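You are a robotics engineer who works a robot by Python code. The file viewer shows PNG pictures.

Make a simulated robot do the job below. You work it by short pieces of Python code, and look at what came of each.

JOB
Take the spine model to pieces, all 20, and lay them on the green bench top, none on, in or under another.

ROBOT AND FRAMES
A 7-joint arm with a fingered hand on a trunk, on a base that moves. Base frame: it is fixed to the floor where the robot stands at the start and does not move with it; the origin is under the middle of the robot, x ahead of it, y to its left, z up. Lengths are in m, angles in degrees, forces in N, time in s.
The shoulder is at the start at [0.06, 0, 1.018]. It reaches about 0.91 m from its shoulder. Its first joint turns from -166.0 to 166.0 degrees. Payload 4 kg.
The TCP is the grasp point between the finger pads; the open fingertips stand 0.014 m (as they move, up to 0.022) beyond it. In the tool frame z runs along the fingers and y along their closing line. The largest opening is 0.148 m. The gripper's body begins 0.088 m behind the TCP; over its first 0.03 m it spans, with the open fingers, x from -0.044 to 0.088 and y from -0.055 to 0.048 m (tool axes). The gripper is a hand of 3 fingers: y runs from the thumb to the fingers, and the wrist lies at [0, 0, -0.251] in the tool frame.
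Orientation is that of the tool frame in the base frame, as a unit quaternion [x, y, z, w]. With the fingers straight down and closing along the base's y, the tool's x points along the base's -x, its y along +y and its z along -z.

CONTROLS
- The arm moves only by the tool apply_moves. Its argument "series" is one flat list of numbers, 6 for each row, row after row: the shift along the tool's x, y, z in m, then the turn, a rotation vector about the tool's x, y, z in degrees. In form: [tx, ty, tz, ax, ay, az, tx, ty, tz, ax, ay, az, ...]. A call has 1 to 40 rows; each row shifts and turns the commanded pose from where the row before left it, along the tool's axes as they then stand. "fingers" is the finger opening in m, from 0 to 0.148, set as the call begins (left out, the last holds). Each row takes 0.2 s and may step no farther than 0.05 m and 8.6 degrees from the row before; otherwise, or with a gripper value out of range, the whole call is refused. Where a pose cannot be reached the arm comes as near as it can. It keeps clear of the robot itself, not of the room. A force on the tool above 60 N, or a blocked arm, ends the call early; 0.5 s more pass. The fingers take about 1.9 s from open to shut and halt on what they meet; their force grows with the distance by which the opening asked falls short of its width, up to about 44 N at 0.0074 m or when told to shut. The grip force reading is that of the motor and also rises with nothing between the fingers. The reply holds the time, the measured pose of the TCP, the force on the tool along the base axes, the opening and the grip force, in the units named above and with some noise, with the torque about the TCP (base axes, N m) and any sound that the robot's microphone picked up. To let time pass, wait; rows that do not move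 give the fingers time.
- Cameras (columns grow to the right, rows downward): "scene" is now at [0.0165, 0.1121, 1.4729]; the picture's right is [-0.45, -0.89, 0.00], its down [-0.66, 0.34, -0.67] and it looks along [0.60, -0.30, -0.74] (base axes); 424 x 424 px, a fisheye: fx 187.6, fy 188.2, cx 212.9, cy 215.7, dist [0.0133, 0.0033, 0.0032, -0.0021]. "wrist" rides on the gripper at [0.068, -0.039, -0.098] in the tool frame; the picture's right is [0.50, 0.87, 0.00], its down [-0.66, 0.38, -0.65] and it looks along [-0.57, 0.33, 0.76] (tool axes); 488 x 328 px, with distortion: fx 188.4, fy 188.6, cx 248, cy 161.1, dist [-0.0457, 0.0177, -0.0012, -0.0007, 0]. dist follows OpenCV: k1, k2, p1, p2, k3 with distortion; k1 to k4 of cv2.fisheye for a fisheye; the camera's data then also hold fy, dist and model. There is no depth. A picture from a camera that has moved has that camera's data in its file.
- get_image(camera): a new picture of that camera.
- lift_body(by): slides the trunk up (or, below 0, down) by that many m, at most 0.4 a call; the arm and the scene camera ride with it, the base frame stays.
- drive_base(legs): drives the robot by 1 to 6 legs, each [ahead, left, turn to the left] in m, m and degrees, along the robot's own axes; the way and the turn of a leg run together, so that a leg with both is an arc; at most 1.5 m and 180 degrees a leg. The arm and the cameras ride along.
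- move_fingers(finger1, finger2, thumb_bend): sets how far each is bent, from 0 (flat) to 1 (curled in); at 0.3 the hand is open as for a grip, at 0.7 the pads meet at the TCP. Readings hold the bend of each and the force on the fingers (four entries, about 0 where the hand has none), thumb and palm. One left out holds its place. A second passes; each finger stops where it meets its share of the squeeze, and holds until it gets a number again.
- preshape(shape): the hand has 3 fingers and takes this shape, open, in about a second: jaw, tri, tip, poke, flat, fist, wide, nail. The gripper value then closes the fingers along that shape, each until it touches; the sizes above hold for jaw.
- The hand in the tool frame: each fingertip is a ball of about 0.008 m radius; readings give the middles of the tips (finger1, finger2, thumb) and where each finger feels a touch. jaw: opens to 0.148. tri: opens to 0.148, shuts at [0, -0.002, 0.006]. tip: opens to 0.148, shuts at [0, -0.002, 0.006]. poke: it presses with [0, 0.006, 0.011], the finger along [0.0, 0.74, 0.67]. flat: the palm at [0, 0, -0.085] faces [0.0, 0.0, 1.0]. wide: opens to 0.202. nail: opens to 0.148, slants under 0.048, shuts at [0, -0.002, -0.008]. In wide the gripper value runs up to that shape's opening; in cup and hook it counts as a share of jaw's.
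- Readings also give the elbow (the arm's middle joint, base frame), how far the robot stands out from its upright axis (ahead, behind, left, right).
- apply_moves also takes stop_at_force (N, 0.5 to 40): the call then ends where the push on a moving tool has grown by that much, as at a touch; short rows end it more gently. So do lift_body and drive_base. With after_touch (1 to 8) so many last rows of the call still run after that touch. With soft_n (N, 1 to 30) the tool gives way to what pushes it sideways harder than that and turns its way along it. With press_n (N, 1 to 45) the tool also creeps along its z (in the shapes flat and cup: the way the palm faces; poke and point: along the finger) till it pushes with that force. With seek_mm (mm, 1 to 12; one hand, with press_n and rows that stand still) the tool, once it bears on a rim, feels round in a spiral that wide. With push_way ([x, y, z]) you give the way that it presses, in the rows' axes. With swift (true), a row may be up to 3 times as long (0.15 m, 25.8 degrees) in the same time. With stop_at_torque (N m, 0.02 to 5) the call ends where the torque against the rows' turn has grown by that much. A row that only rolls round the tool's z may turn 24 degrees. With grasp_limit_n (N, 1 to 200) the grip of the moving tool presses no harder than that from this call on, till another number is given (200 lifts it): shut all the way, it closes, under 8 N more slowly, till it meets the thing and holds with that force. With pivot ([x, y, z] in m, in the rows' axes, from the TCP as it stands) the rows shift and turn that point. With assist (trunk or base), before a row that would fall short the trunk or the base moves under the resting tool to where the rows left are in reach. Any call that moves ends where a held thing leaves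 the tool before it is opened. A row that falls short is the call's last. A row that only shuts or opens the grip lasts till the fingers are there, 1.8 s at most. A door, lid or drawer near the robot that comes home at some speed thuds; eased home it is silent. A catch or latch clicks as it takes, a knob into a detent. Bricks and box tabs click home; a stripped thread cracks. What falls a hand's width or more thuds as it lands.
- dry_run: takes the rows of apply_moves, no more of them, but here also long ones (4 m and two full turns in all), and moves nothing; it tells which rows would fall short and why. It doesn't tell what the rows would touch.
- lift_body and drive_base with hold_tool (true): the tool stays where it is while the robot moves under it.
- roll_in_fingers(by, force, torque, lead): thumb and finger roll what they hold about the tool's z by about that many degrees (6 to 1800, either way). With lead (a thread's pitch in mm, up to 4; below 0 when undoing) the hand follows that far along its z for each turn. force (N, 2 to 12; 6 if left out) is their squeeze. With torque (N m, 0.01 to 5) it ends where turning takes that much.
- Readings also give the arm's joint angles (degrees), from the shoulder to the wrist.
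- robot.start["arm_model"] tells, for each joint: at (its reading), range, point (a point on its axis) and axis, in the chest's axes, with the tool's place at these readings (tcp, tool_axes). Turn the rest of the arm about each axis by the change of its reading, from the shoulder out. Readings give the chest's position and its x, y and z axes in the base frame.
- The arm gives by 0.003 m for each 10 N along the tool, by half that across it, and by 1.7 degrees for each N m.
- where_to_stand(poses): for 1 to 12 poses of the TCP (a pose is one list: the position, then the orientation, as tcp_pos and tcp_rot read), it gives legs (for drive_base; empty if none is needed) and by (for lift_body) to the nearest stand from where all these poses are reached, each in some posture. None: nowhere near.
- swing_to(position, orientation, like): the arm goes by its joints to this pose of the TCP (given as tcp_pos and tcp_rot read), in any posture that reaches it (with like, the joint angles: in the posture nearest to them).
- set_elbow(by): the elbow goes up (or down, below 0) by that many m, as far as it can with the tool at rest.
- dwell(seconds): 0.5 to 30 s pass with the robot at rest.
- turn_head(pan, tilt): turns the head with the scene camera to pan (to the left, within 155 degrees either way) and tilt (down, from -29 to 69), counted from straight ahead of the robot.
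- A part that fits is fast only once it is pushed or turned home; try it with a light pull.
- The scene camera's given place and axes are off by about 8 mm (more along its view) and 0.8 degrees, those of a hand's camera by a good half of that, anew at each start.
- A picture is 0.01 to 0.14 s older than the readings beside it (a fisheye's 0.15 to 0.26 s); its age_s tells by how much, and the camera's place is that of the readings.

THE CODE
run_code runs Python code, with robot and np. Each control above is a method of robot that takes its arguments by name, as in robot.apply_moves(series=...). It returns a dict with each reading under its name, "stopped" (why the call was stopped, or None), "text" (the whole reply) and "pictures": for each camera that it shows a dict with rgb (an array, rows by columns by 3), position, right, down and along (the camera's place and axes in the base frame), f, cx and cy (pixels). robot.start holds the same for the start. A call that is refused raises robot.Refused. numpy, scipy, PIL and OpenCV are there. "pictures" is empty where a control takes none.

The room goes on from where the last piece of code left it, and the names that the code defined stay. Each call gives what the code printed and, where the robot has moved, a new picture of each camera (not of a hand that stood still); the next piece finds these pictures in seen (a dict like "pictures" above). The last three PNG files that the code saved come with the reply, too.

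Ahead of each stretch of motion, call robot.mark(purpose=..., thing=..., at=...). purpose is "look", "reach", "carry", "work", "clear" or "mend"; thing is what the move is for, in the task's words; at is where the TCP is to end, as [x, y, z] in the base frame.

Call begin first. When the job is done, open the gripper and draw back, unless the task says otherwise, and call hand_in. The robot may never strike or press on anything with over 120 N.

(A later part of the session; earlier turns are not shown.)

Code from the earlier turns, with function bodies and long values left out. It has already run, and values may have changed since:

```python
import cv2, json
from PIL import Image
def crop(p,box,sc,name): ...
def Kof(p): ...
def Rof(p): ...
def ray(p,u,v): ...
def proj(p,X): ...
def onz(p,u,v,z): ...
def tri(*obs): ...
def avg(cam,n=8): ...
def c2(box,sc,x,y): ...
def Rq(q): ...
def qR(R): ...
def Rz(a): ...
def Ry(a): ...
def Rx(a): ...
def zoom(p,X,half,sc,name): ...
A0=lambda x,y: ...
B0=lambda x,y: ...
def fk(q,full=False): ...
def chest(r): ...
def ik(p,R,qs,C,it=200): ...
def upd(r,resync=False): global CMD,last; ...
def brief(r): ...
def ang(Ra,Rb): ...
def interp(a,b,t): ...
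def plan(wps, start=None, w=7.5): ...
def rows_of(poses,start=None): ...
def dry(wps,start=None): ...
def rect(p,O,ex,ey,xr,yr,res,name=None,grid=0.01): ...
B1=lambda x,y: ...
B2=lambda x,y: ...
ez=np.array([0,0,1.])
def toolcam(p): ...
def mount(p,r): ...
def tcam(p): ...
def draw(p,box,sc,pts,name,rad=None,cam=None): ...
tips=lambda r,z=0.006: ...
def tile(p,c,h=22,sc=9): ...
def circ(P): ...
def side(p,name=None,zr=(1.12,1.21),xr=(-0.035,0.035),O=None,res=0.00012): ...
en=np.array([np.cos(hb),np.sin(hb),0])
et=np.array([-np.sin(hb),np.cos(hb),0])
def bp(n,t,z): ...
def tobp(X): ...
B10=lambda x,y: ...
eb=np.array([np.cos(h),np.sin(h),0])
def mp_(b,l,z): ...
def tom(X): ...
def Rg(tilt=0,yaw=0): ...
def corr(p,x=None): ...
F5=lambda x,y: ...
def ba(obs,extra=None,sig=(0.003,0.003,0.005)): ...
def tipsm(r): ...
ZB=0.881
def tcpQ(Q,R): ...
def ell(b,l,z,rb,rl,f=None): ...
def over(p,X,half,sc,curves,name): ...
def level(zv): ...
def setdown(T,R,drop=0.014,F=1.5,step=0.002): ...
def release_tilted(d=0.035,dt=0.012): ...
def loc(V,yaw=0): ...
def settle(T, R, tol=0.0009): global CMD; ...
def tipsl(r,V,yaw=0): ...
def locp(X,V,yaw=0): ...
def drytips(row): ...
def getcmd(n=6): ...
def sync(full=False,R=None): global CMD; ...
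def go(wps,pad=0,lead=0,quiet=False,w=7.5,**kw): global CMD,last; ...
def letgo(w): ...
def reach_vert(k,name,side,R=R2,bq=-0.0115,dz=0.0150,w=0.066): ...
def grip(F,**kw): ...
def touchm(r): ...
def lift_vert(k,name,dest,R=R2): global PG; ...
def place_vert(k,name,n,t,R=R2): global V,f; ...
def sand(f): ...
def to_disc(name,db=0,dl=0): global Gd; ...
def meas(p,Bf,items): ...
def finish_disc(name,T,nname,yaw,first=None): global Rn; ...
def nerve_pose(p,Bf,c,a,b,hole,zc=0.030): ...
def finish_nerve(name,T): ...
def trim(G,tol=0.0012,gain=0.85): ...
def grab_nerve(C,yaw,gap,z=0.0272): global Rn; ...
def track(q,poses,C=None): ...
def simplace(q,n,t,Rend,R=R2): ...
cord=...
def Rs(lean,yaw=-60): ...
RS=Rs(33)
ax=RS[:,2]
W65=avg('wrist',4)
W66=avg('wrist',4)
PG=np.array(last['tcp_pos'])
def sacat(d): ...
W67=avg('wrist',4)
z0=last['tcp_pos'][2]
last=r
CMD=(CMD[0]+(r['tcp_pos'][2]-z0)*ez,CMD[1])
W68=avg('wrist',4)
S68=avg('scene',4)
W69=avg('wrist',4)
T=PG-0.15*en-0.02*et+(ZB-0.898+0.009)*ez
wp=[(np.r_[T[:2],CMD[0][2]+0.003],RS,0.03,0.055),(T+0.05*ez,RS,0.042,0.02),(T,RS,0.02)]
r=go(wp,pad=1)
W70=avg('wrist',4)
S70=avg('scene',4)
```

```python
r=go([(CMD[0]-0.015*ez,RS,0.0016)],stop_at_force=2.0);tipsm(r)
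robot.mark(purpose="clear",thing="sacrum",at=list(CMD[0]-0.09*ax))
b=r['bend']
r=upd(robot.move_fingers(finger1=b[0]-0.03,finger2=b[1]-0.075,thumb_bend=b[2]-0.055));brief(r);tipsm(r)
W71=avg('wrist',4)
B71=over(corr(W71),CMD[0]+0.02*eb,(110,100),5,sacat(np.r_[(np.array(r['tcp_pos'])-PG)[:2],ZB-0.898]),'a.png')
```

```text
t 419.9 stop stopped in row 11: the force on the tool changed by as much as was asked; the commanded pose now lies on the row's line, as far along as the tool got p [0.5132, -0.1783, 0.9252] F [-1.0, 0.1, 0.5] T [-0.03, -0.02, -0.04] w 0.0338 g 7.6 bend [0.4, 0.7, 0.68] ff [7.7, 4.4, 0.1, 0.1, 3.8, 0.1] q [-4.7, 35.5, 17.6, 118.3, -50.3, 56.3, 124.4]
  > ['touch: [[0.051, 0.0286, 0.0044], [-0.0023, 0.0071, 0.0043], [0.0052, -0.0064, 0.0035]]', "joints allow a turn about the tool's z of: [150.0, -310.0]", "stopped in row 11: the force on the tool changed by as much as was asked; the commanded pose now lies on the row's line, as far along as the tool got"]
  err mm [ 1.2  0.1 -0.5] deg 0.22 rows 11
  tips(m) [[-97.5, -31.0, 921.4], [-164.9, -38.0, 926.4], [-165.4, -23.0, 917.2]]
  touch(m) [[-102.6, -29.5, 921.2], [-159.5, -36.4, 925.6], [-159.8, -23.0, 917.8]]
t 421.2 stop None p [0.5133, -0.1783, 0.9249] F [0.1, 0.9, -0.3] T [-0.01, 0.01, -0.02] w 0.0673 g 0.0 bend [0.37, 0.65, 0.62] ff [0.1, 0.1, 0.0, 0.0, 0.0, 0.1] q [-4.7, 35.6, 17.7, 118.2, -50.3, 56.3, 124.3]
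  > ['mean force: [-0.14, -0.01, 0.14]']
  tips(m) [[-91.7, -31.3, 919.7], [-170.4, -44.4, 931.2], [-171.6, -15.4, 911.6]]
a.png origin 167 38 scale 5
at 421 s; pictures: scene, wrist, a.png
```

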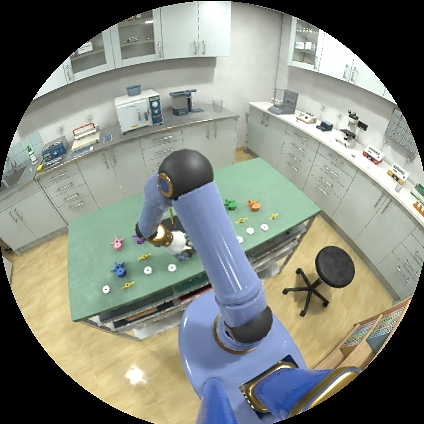

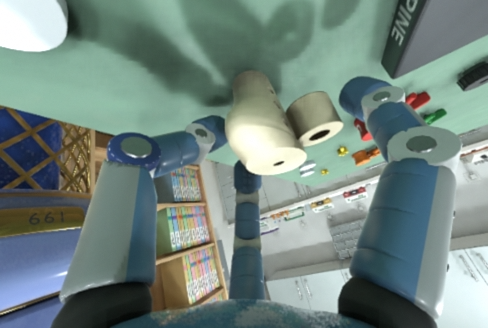

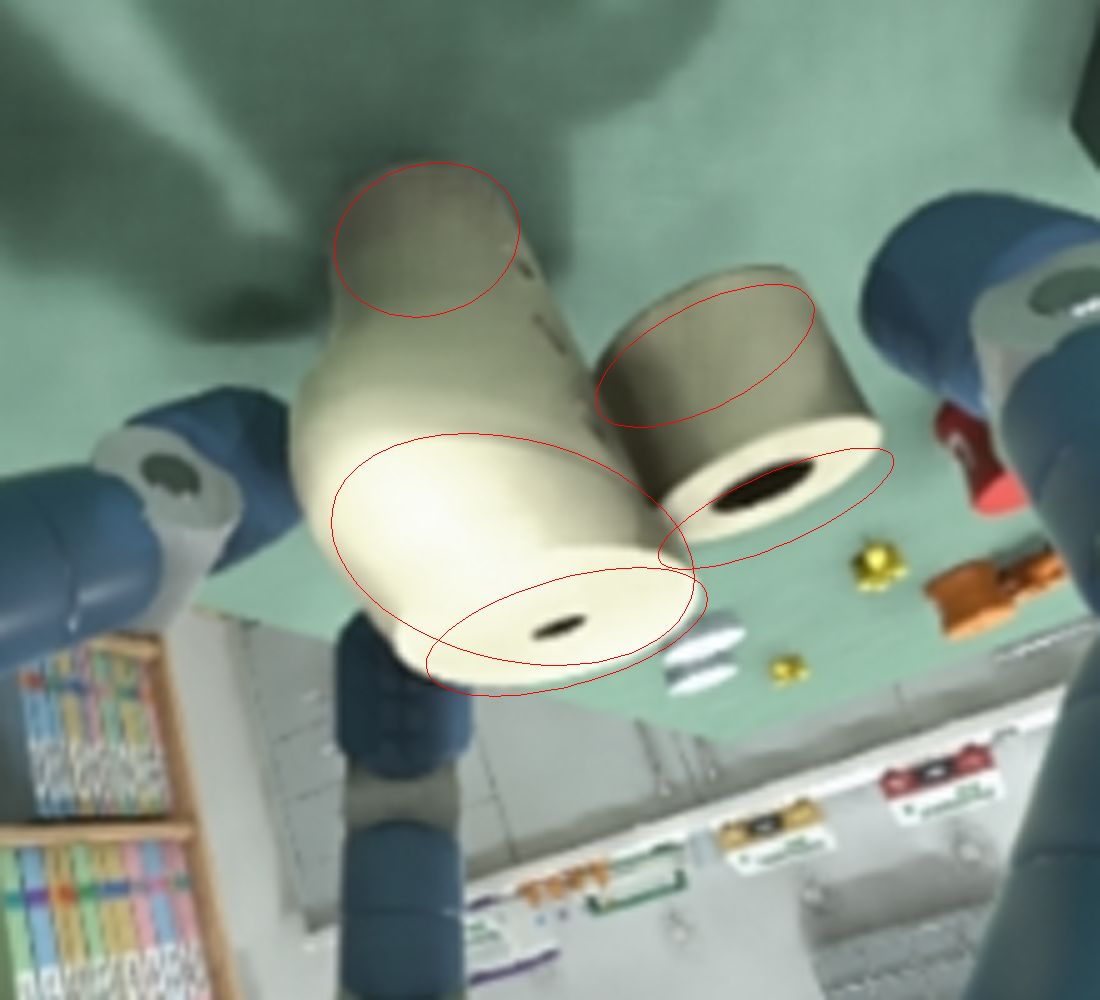

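```python
ims=[]
for p in (W65,W66,W67):
    u,v=proj(corr(p),mp_(0.014,0,0.898))[0];x0=int(u-36);y0=max(0,int(v-25))
    c=cv2.resize(p['rgb'][y0:y0+55,x0:x0+66],None,fx=7,fy=7,interpolation=cv2.INTER_CUBIC)
    ims.append((np.clip(c/160.,0,1)**0.7*255).astype(np.uint8))
Image.fromarray(np.hstack(ims)).save('a.png')
# cord and rod tops over time
print(tom(onz(corr(W69),*c2((162,16),4,427,70),1.1696))*1000)
```

```text
[  26.6751   -0.5608 1169.6   ]
at 421 s; pictures: a.png
```

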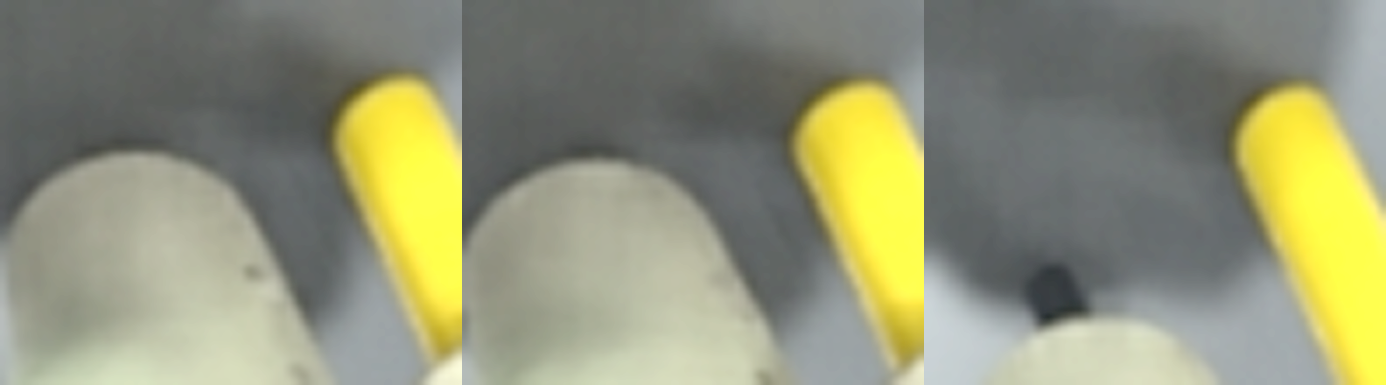

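```python
r=upd(robot.move_fingers(finger1=0.34,finger2=0.58,thumb_bend=0.57));tipsm(r)
Rc=Rg(0,-60);p0=CMD[0].copy()
r=go([(p0-0.075*ax,RS,0.02,0.02),(p0-0.075*ax+0.05*ez,Rs(27),0.03)],quiet=True)
Gc=mp_(0.0265,-0.0003,1.156)
robot.mark(purpose="reach",thing="yellow cord of the spine model",at=list(Gc))
wp=[(mp_(-0.12,0.005,1.225),Rc,0.045,0.05),(mp_(0.0265,-0.0003,1.222),Rc,0.035,0.018),(Gc,Rc,0.015)]
dry(wp)
r=go(wp,fingers=0.04,pad=1);tipsm(r)
W72=avg('wrist',4)
B72=over(corr(W72),mp_(0.02,0,1.13),(110,100),5,cord,'a.png')
```

```text
tips(m) [[-86.0, -30.5, 920.2], [-177.4, -54.3, 935.1], [-178.4, -6.7, 904.6]]
13 every row is in reach
fingertips at the last pose, as now bent (base frame): [[0.762, -0.265, 1.15], [0.668, -0.252, 1.15], [0.692, -0.201, 1.15]]
t 427.3 stop None p [0.6922, -0.2331, 1.1553] F [-0.1, 0.9, -0.1] T [0.01, 0.01, -0.01] w 0.0399 g 0.0 bend [0.59, 0.6, 0.59] ff [0.1, 0.1, 0.0, 0.0, 0.1, 0.0] q [9.8, 38.4, 22.0, 57.3, -13.7, 86.8, 72.7]
  > ["joints allow a turn about the tool's z of: [110.0, -260.0]"]
  err mm [-2.2  1.  -0.7] deg 0.52 rows 14
  tips(m) [[51.8, -0.3, 1149.8], [10.5, -24.1, 1150.0], [9.7, 23.0, 1149.2]]
a.png origin 131 31 scale 5
at 427 s; pictures: scene, wrist, a.png
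```

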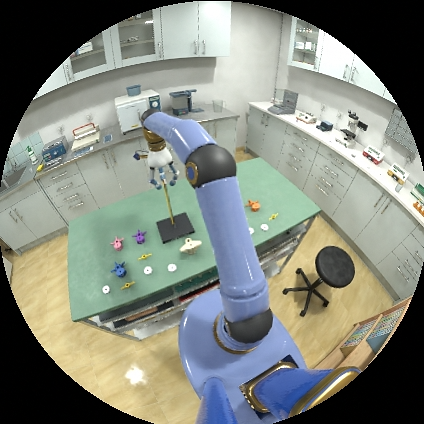

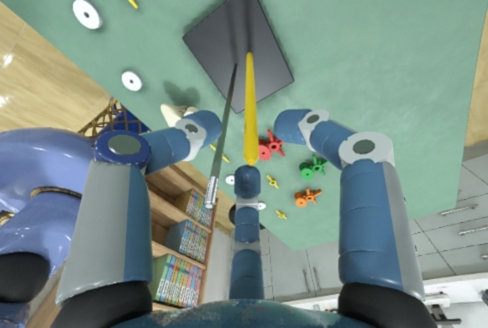

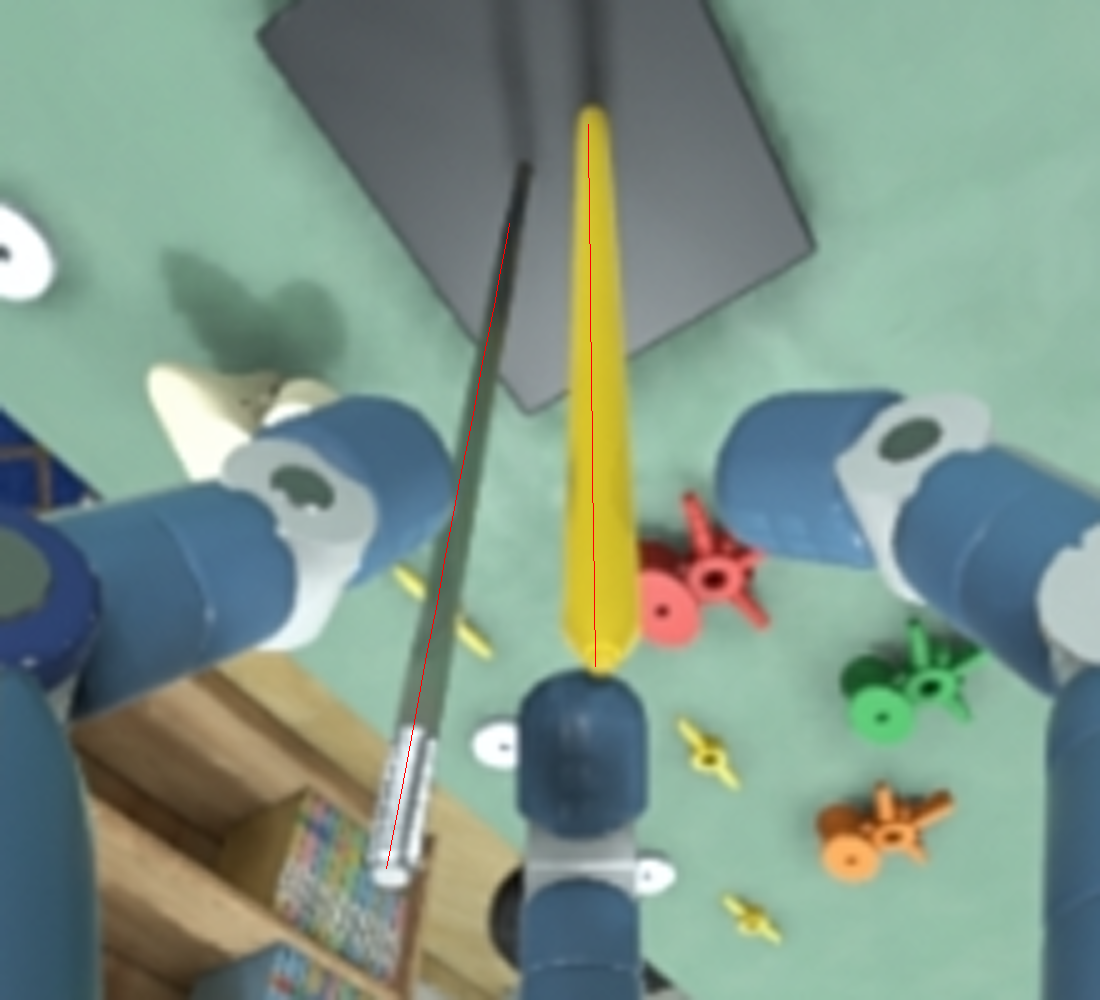

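```python
robot.mark(purpose="work",thing="light pull on the yellow cord",at=list(Gc+0.004*ez))
r=grip(6);tipsm(r);z0=r['tcp_pos'][2];Z0=CMD[0].copy()
W73=avg('wrist',3)
r=go([(CMD[0]+0.008*ez,Rc,0.0008)],stop_at_force=4.5);tipsm(r);print('rose mm',(r['tcp_pos'][2]-z0)*1000)
W74=avg('wrist',3)
Image.fromarray(np.hstack([cv2.resize(p['rgb'][0:190,170:320],None,fx=4,fy=4,interpolation=cv2.INTER_CUBIC) for p in (W73,W74)])).save('a.png')
```

```text
t 429.0 stop None p [0.6922, -0.2331, 1.1556] F [0.5, 0.8, -0.7] T [-0.03, -0.03, 0.03] w 0.0039 g 3.9 bend [0.66, 0.69, 0.69] ff [2.8, 2.1, 0.0, 0.0, 2.7, 0.1] q [9.8, 38.4, 22.0, 57.3, -13.7, 86.8, 72.7]
  > ['mean force: [0.06, 0.17, 0.2]', 'touch: [[0.008, 0.0042, 0.006], [-0.0014, 0.0018, 0.006], [0.0024, -0.0036, 0.0057]]', "joints allow a turn about the tool's z of: [110.0, -260.0]"]
  tips(m) [[38.7, -0.2, 1149.3], [19.6, -8.1, 1148.8], [18.5, 9.0, 1149.7]]
  touch(m) [[33.1, 0.0, 1149.6], [23.8, -2.7, 1149.6], [24.3, 3.9, 1149.9]]
t 430.6 stop stopped in row 6: the force on the tool changed by as much as was asked; the commanded pose now lies on the row's line, as far along as the tool got p [0.6912, -0.233, 1.1565] F [-1.2, -0.5, 0.8] T [-0.01, 0.06, -0.03] w 0.0036 g 5.9 bend [0.67, 0.7, 0.69] ff [5.8, 5.0, 0.0, 0.0, 6.6, 0.0] q [9.7, 38.5, 21.9, 56.9, -13.7, 87.0, 72.6]
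  > ['touch: [[0.0063, 0.0028, 0.0065], [-0.0018, 0.002, 0.006], [0.0018, -0.0036, 0.0064]]', "joints allow a turn about the tool's z of: [110.0, -260.0]", "stopped in row 6: the force on the tool changed by as much as was asked; the commanded pose now lies on the row's line, as far along as the tool got"]
  err mm [-3.3  0.7 -0.1] deg 0.52 rows 11
  tips(m) [[37.4, -0.6, 1150.7], [19.2, -8.1, 1151.5], [18.2, 7.1, 1150.7]]
  touch(m) [[30.0, 0.0, 1150.0], [22.6, -3.4, 1150.5], [22.9, 3.3, 1150.1]]
rose mm 0.9000000000001229
at 431 s; pictures: scene, wrist, a.png
```

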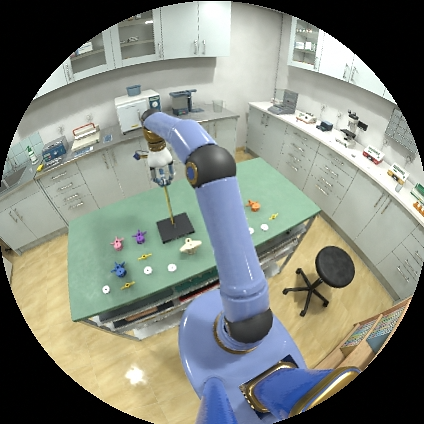

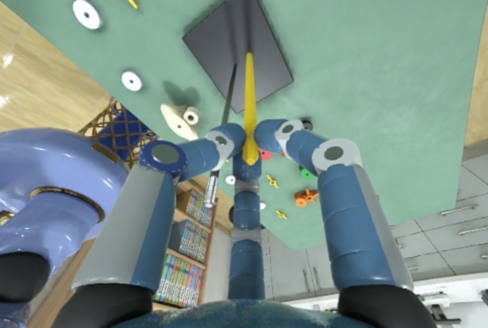

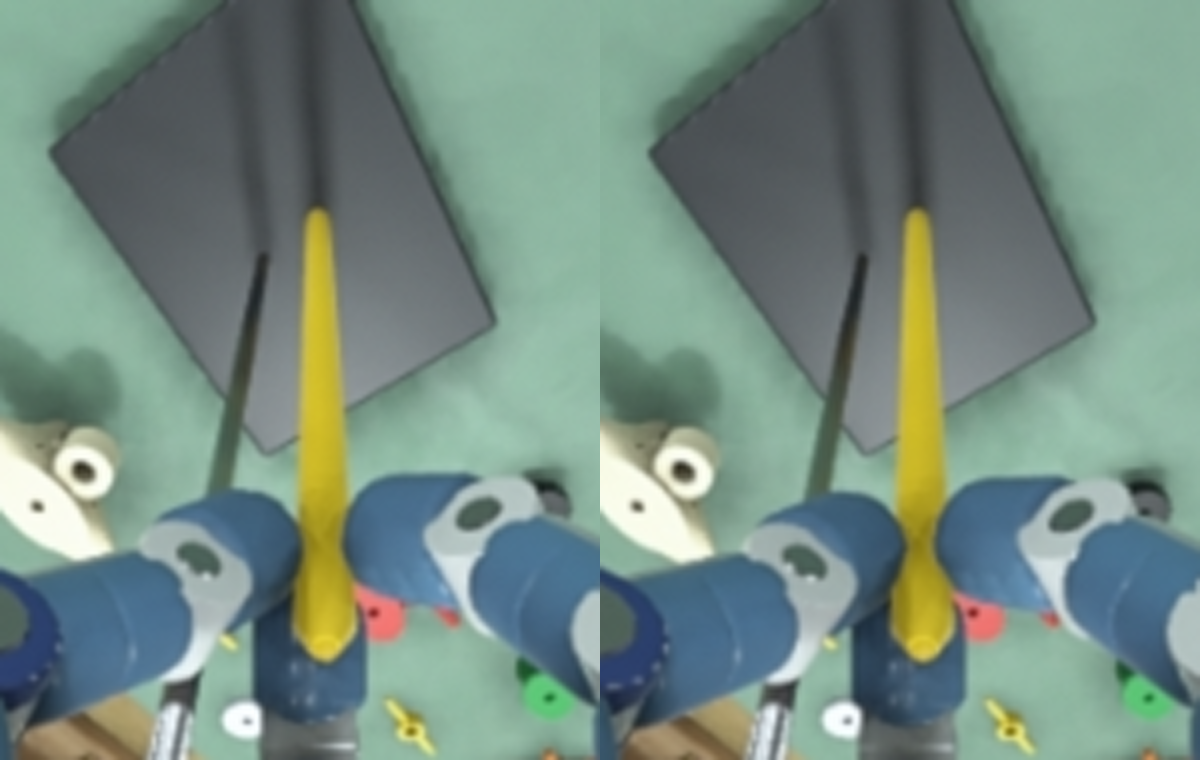

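```python
pend=mp_(-0.24,-0.16,1.25)
robot.mark(purpose="clear",thing="spine model's stand",at=[float(x) for x in pend])
r=letgo(0.04);brief(r)
p0,R0=CMD
up=np.array([p0[0],p0[1],1.225])
dry([(up,R0,0.02,0.0),(pend,R0,0.04,0.0)])
print(pend)
```

```text
t 432.0 stop None p [0.6941, -0.2326, 1.1566] F [0.0, 0.4, 0.0] T [0.0, 0.0, 0.01] w 0.0381 g 0.0 bend [0.59, 0.59, 0.6] ff [0.1, 0.0, 0.0, 0.0, 0.1, 0.0] q [9.7, 38.6, 21.9, 56.7, -13.7, 87.0, 72.6]
  > ['mean force: [-0.68, 0.19, -0.28]', "joints allow a turn about the tool's z of: [110.0, -260.0]"]
13 every row is in reach
fingertips at the last pose, as now bent (base frame): [[0.411, -0.277, 1.244], [0.362, -0.28, 1.244], [0.382, -0.236, 1.244]]
[ 0.3851 -0.2635  1.25  ]
at 432 s; pictures: scene, wrist
```

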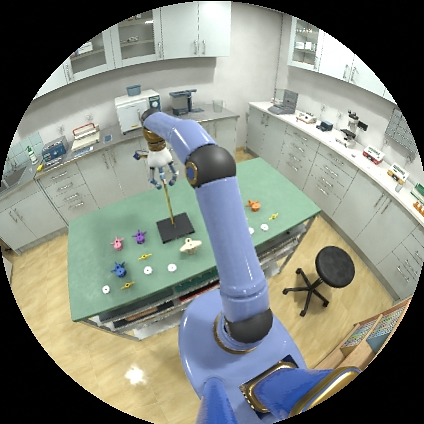

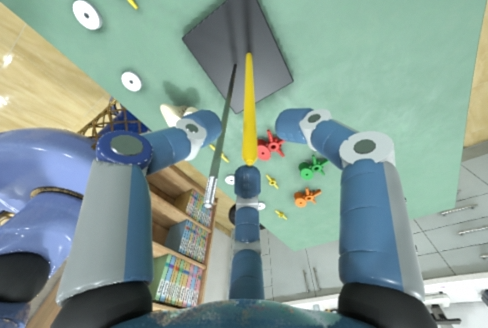

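```python
up=np.array([p0[0],p0[1],1.23])
r=go([(up,R0,0.02,0.0)])
pw=avg('wrist',8);ps=avg('scene',8)
from PIL import Image
Image.fromarray(pw['rgb']).resize((1464,984),Image.LANCZOS).save('w_end.png')
crop(ps,(60,150,330,320),5,'s_end.png')
```

```text
t 433.5 stop None p [0.6931, -0.2341, 1.2316] F [0.1, -0.1, 0.3] T [-0.01, 0.01, -0.01] w 0.0382 g 0.0 bend [0.59, 0.59, 0.6] ff [0.1, 0.0, 0.1, 0.0, 0.1, 0.0] q [5.9, 42.2, 20.8, 36.3, -14.4, 103.2, 70.5]
  > ["joints allow a turn about the tool's z of: [110.0, -250.0]"]
  err mm [-1.4 -0.4  1.6] deg 0.45 rows 5
at 433 s; pictures: scene, wrist, w_end.png, s_end.png
```

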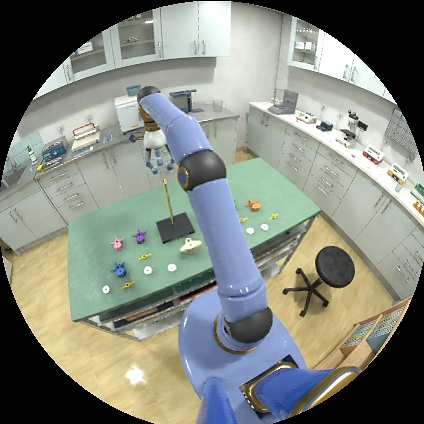

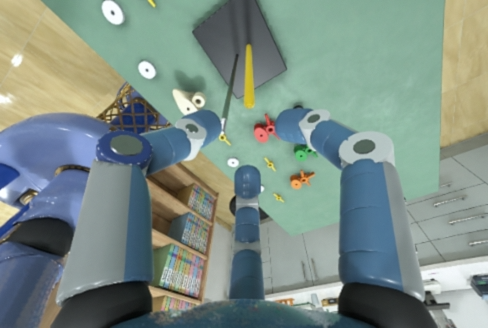

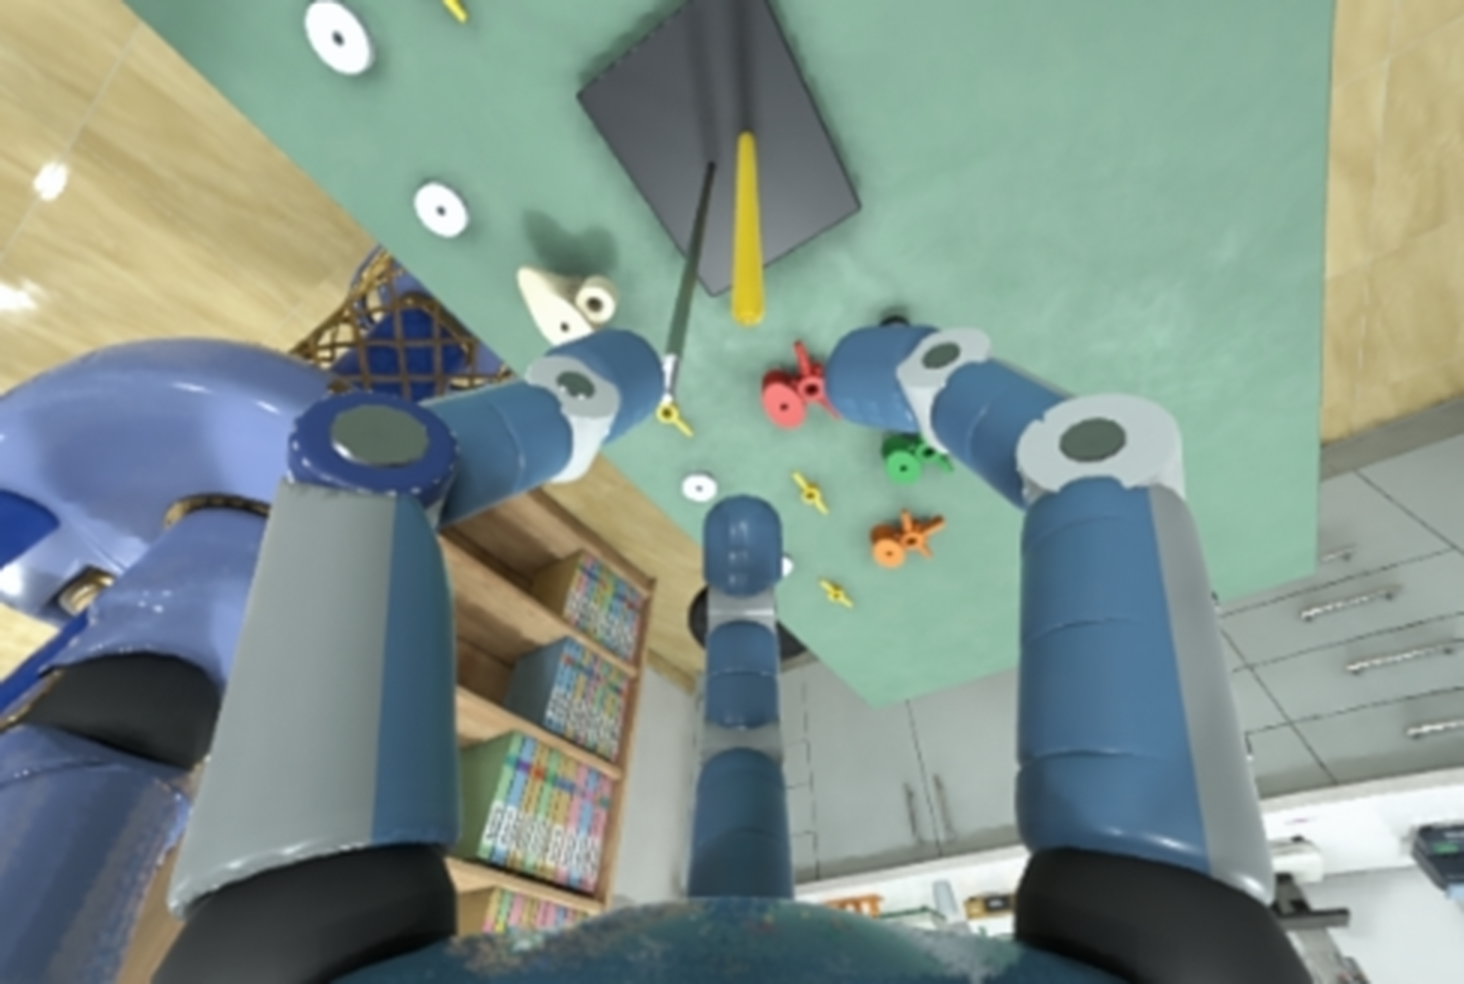

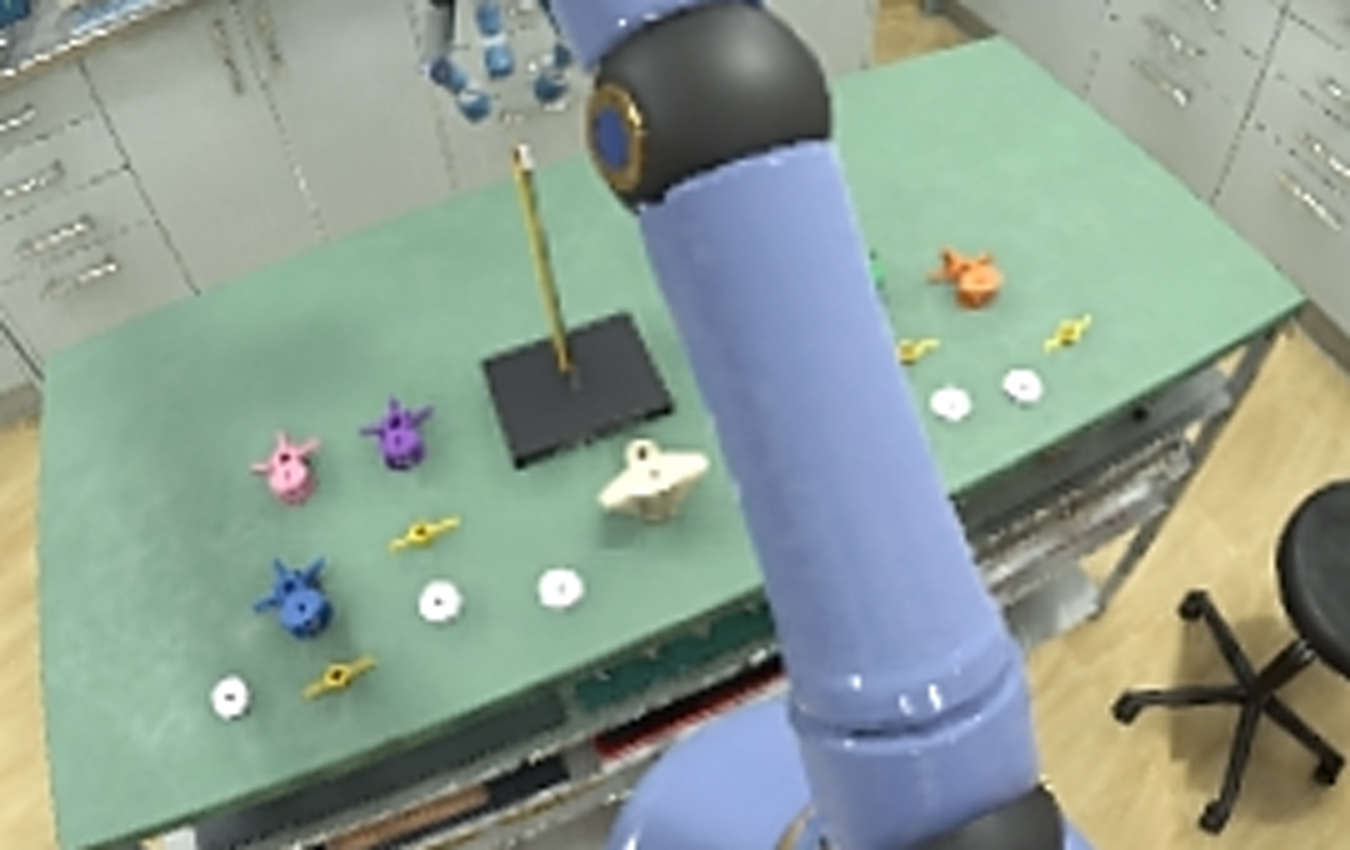

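```python
pend=mp_(-0.17,-0.22,1.25)
dry([(pend,R0,0.04,0.0)])
robot.mark(purpose="clear",thing="spine model's stand",at=[float(x) for x in pend])
r=go([(pend,R0,0.04,0.0)],fingers=0.12)
pw=avg('wrist',8);ps=avg('scene',8)
Image.fromarray(pw['rgb']).resize((1464,984),Image.LANCZOS).save('w_end.png')
crop(ps,(60,150,330,320),5,'s_end.png')
```

```text
9 every row is in reach
fingertips at the last pose, as now bent (base frame): [[0.449, -0.36, 1.244], [0.4, -0.364, 1.244], [0.42, -0.32, 1.244]]
t 435.7 stop None p [0.4229, -0.3459, 1.2503] F [-0.4, -0.1, -0.5] T [-0.02, 0.01, 0.0] w 0.1168 g 0.1 bend [0.38, 0.38, 0.39] ff [0.0, 0.0, 0.0, 0.0, 0.0, 0.0] q [40.3, 5.7, 12.3, 87.1, -0.9, 87.3, 36.0]
  > ["joints allow a turn about the tool's z of: [130.0, -210.0]"]
  err mm [0.5 1.9 0.3] deg 0.41 rows 9
at 436 s; pictures: scene, wrist, w_end.png, s_end.png
```

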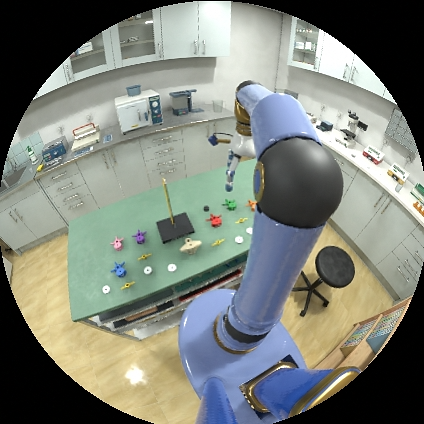

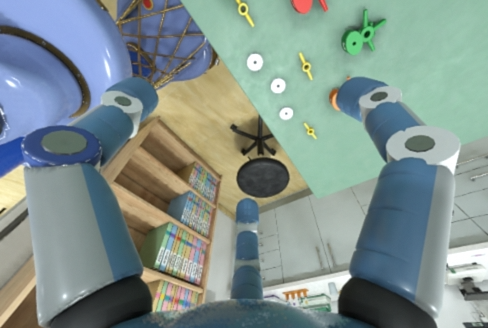

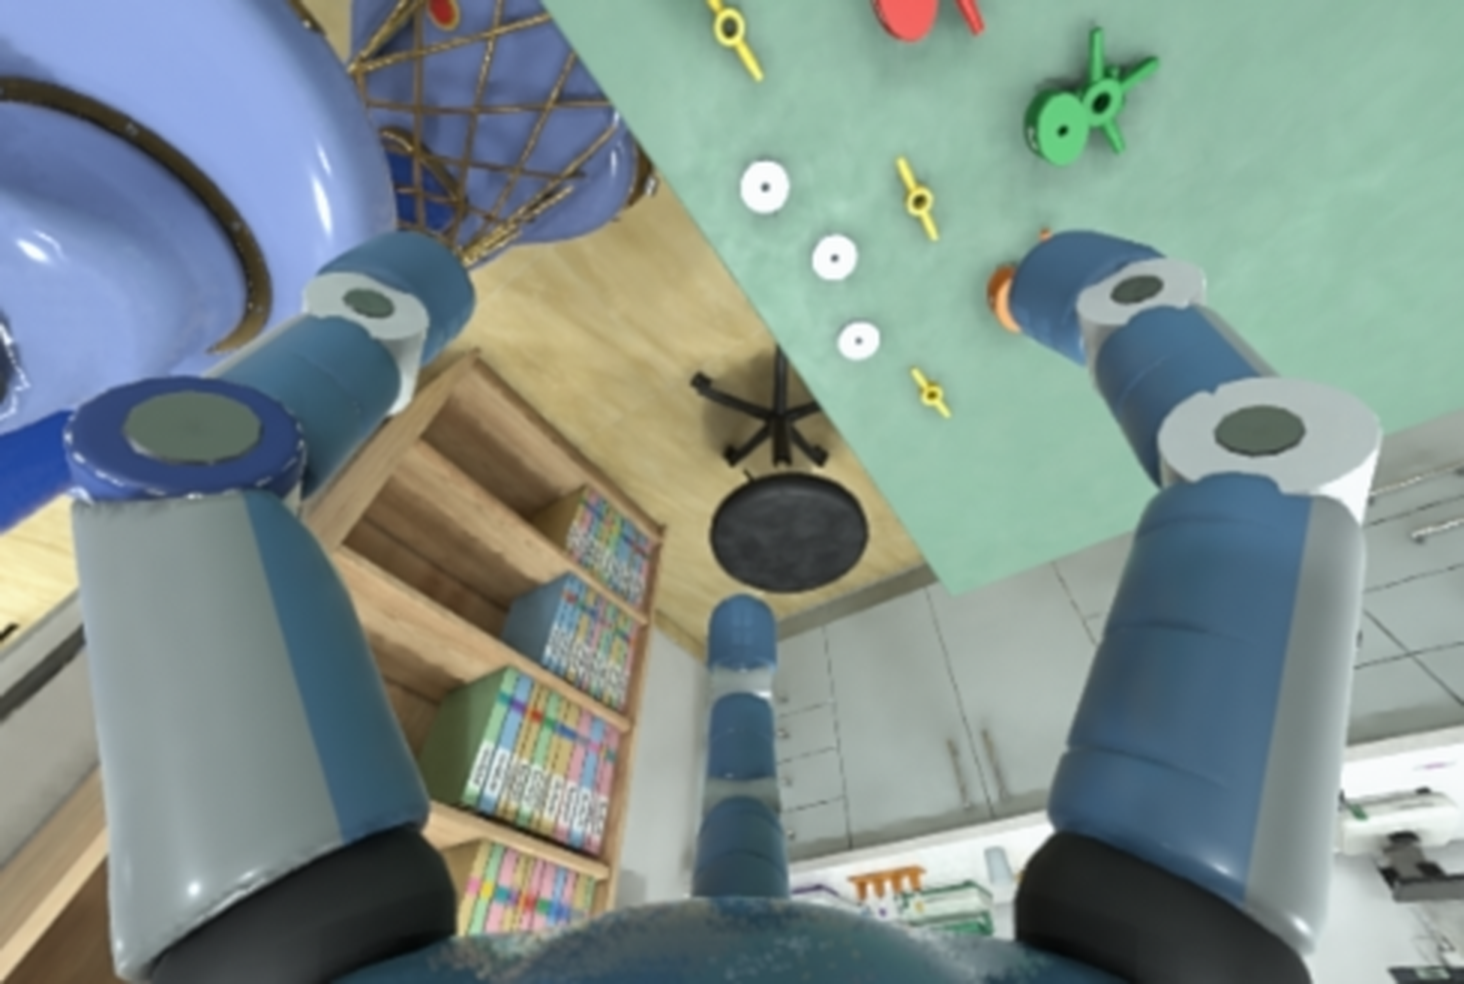

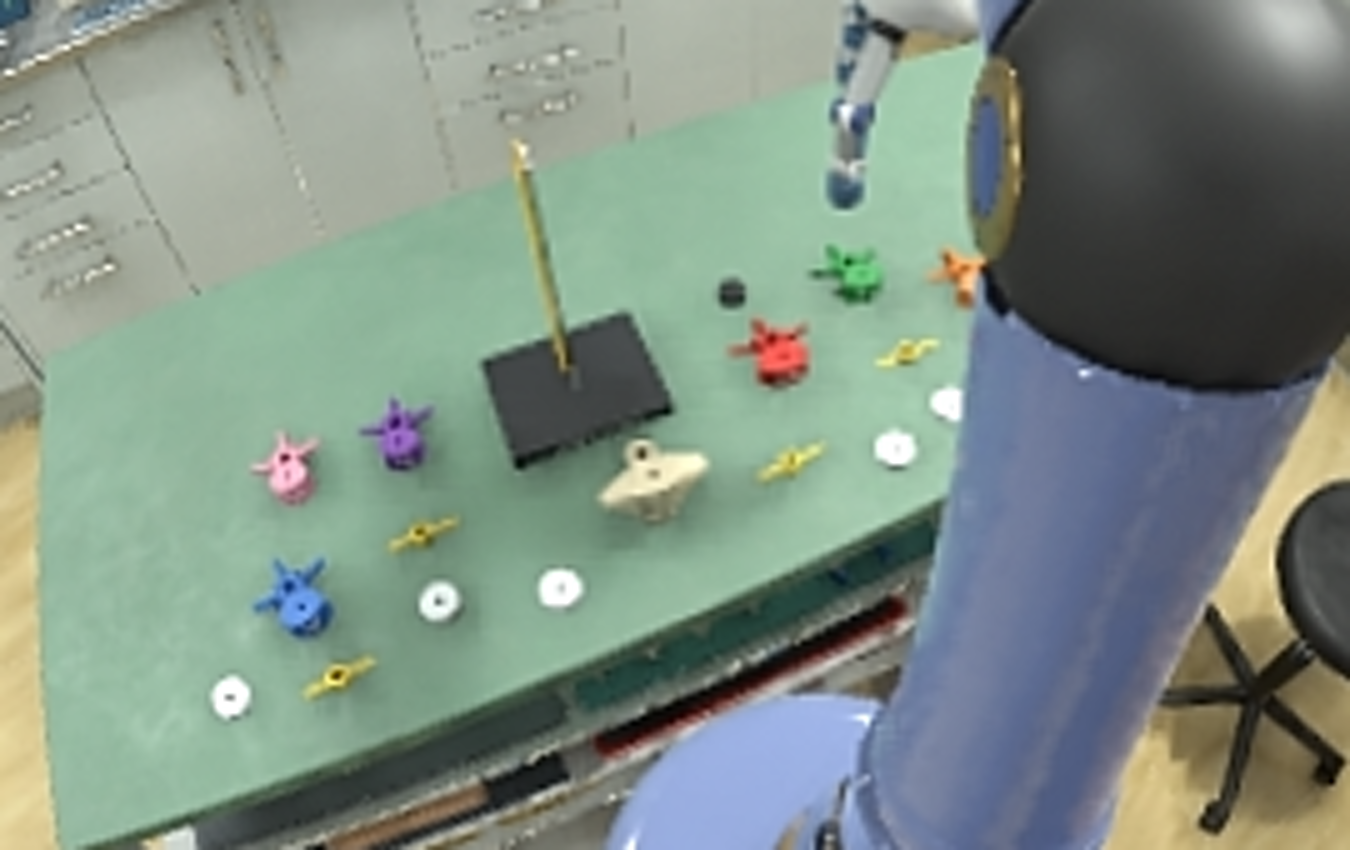

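Request:
hand_in()

```text
Handed in.
```

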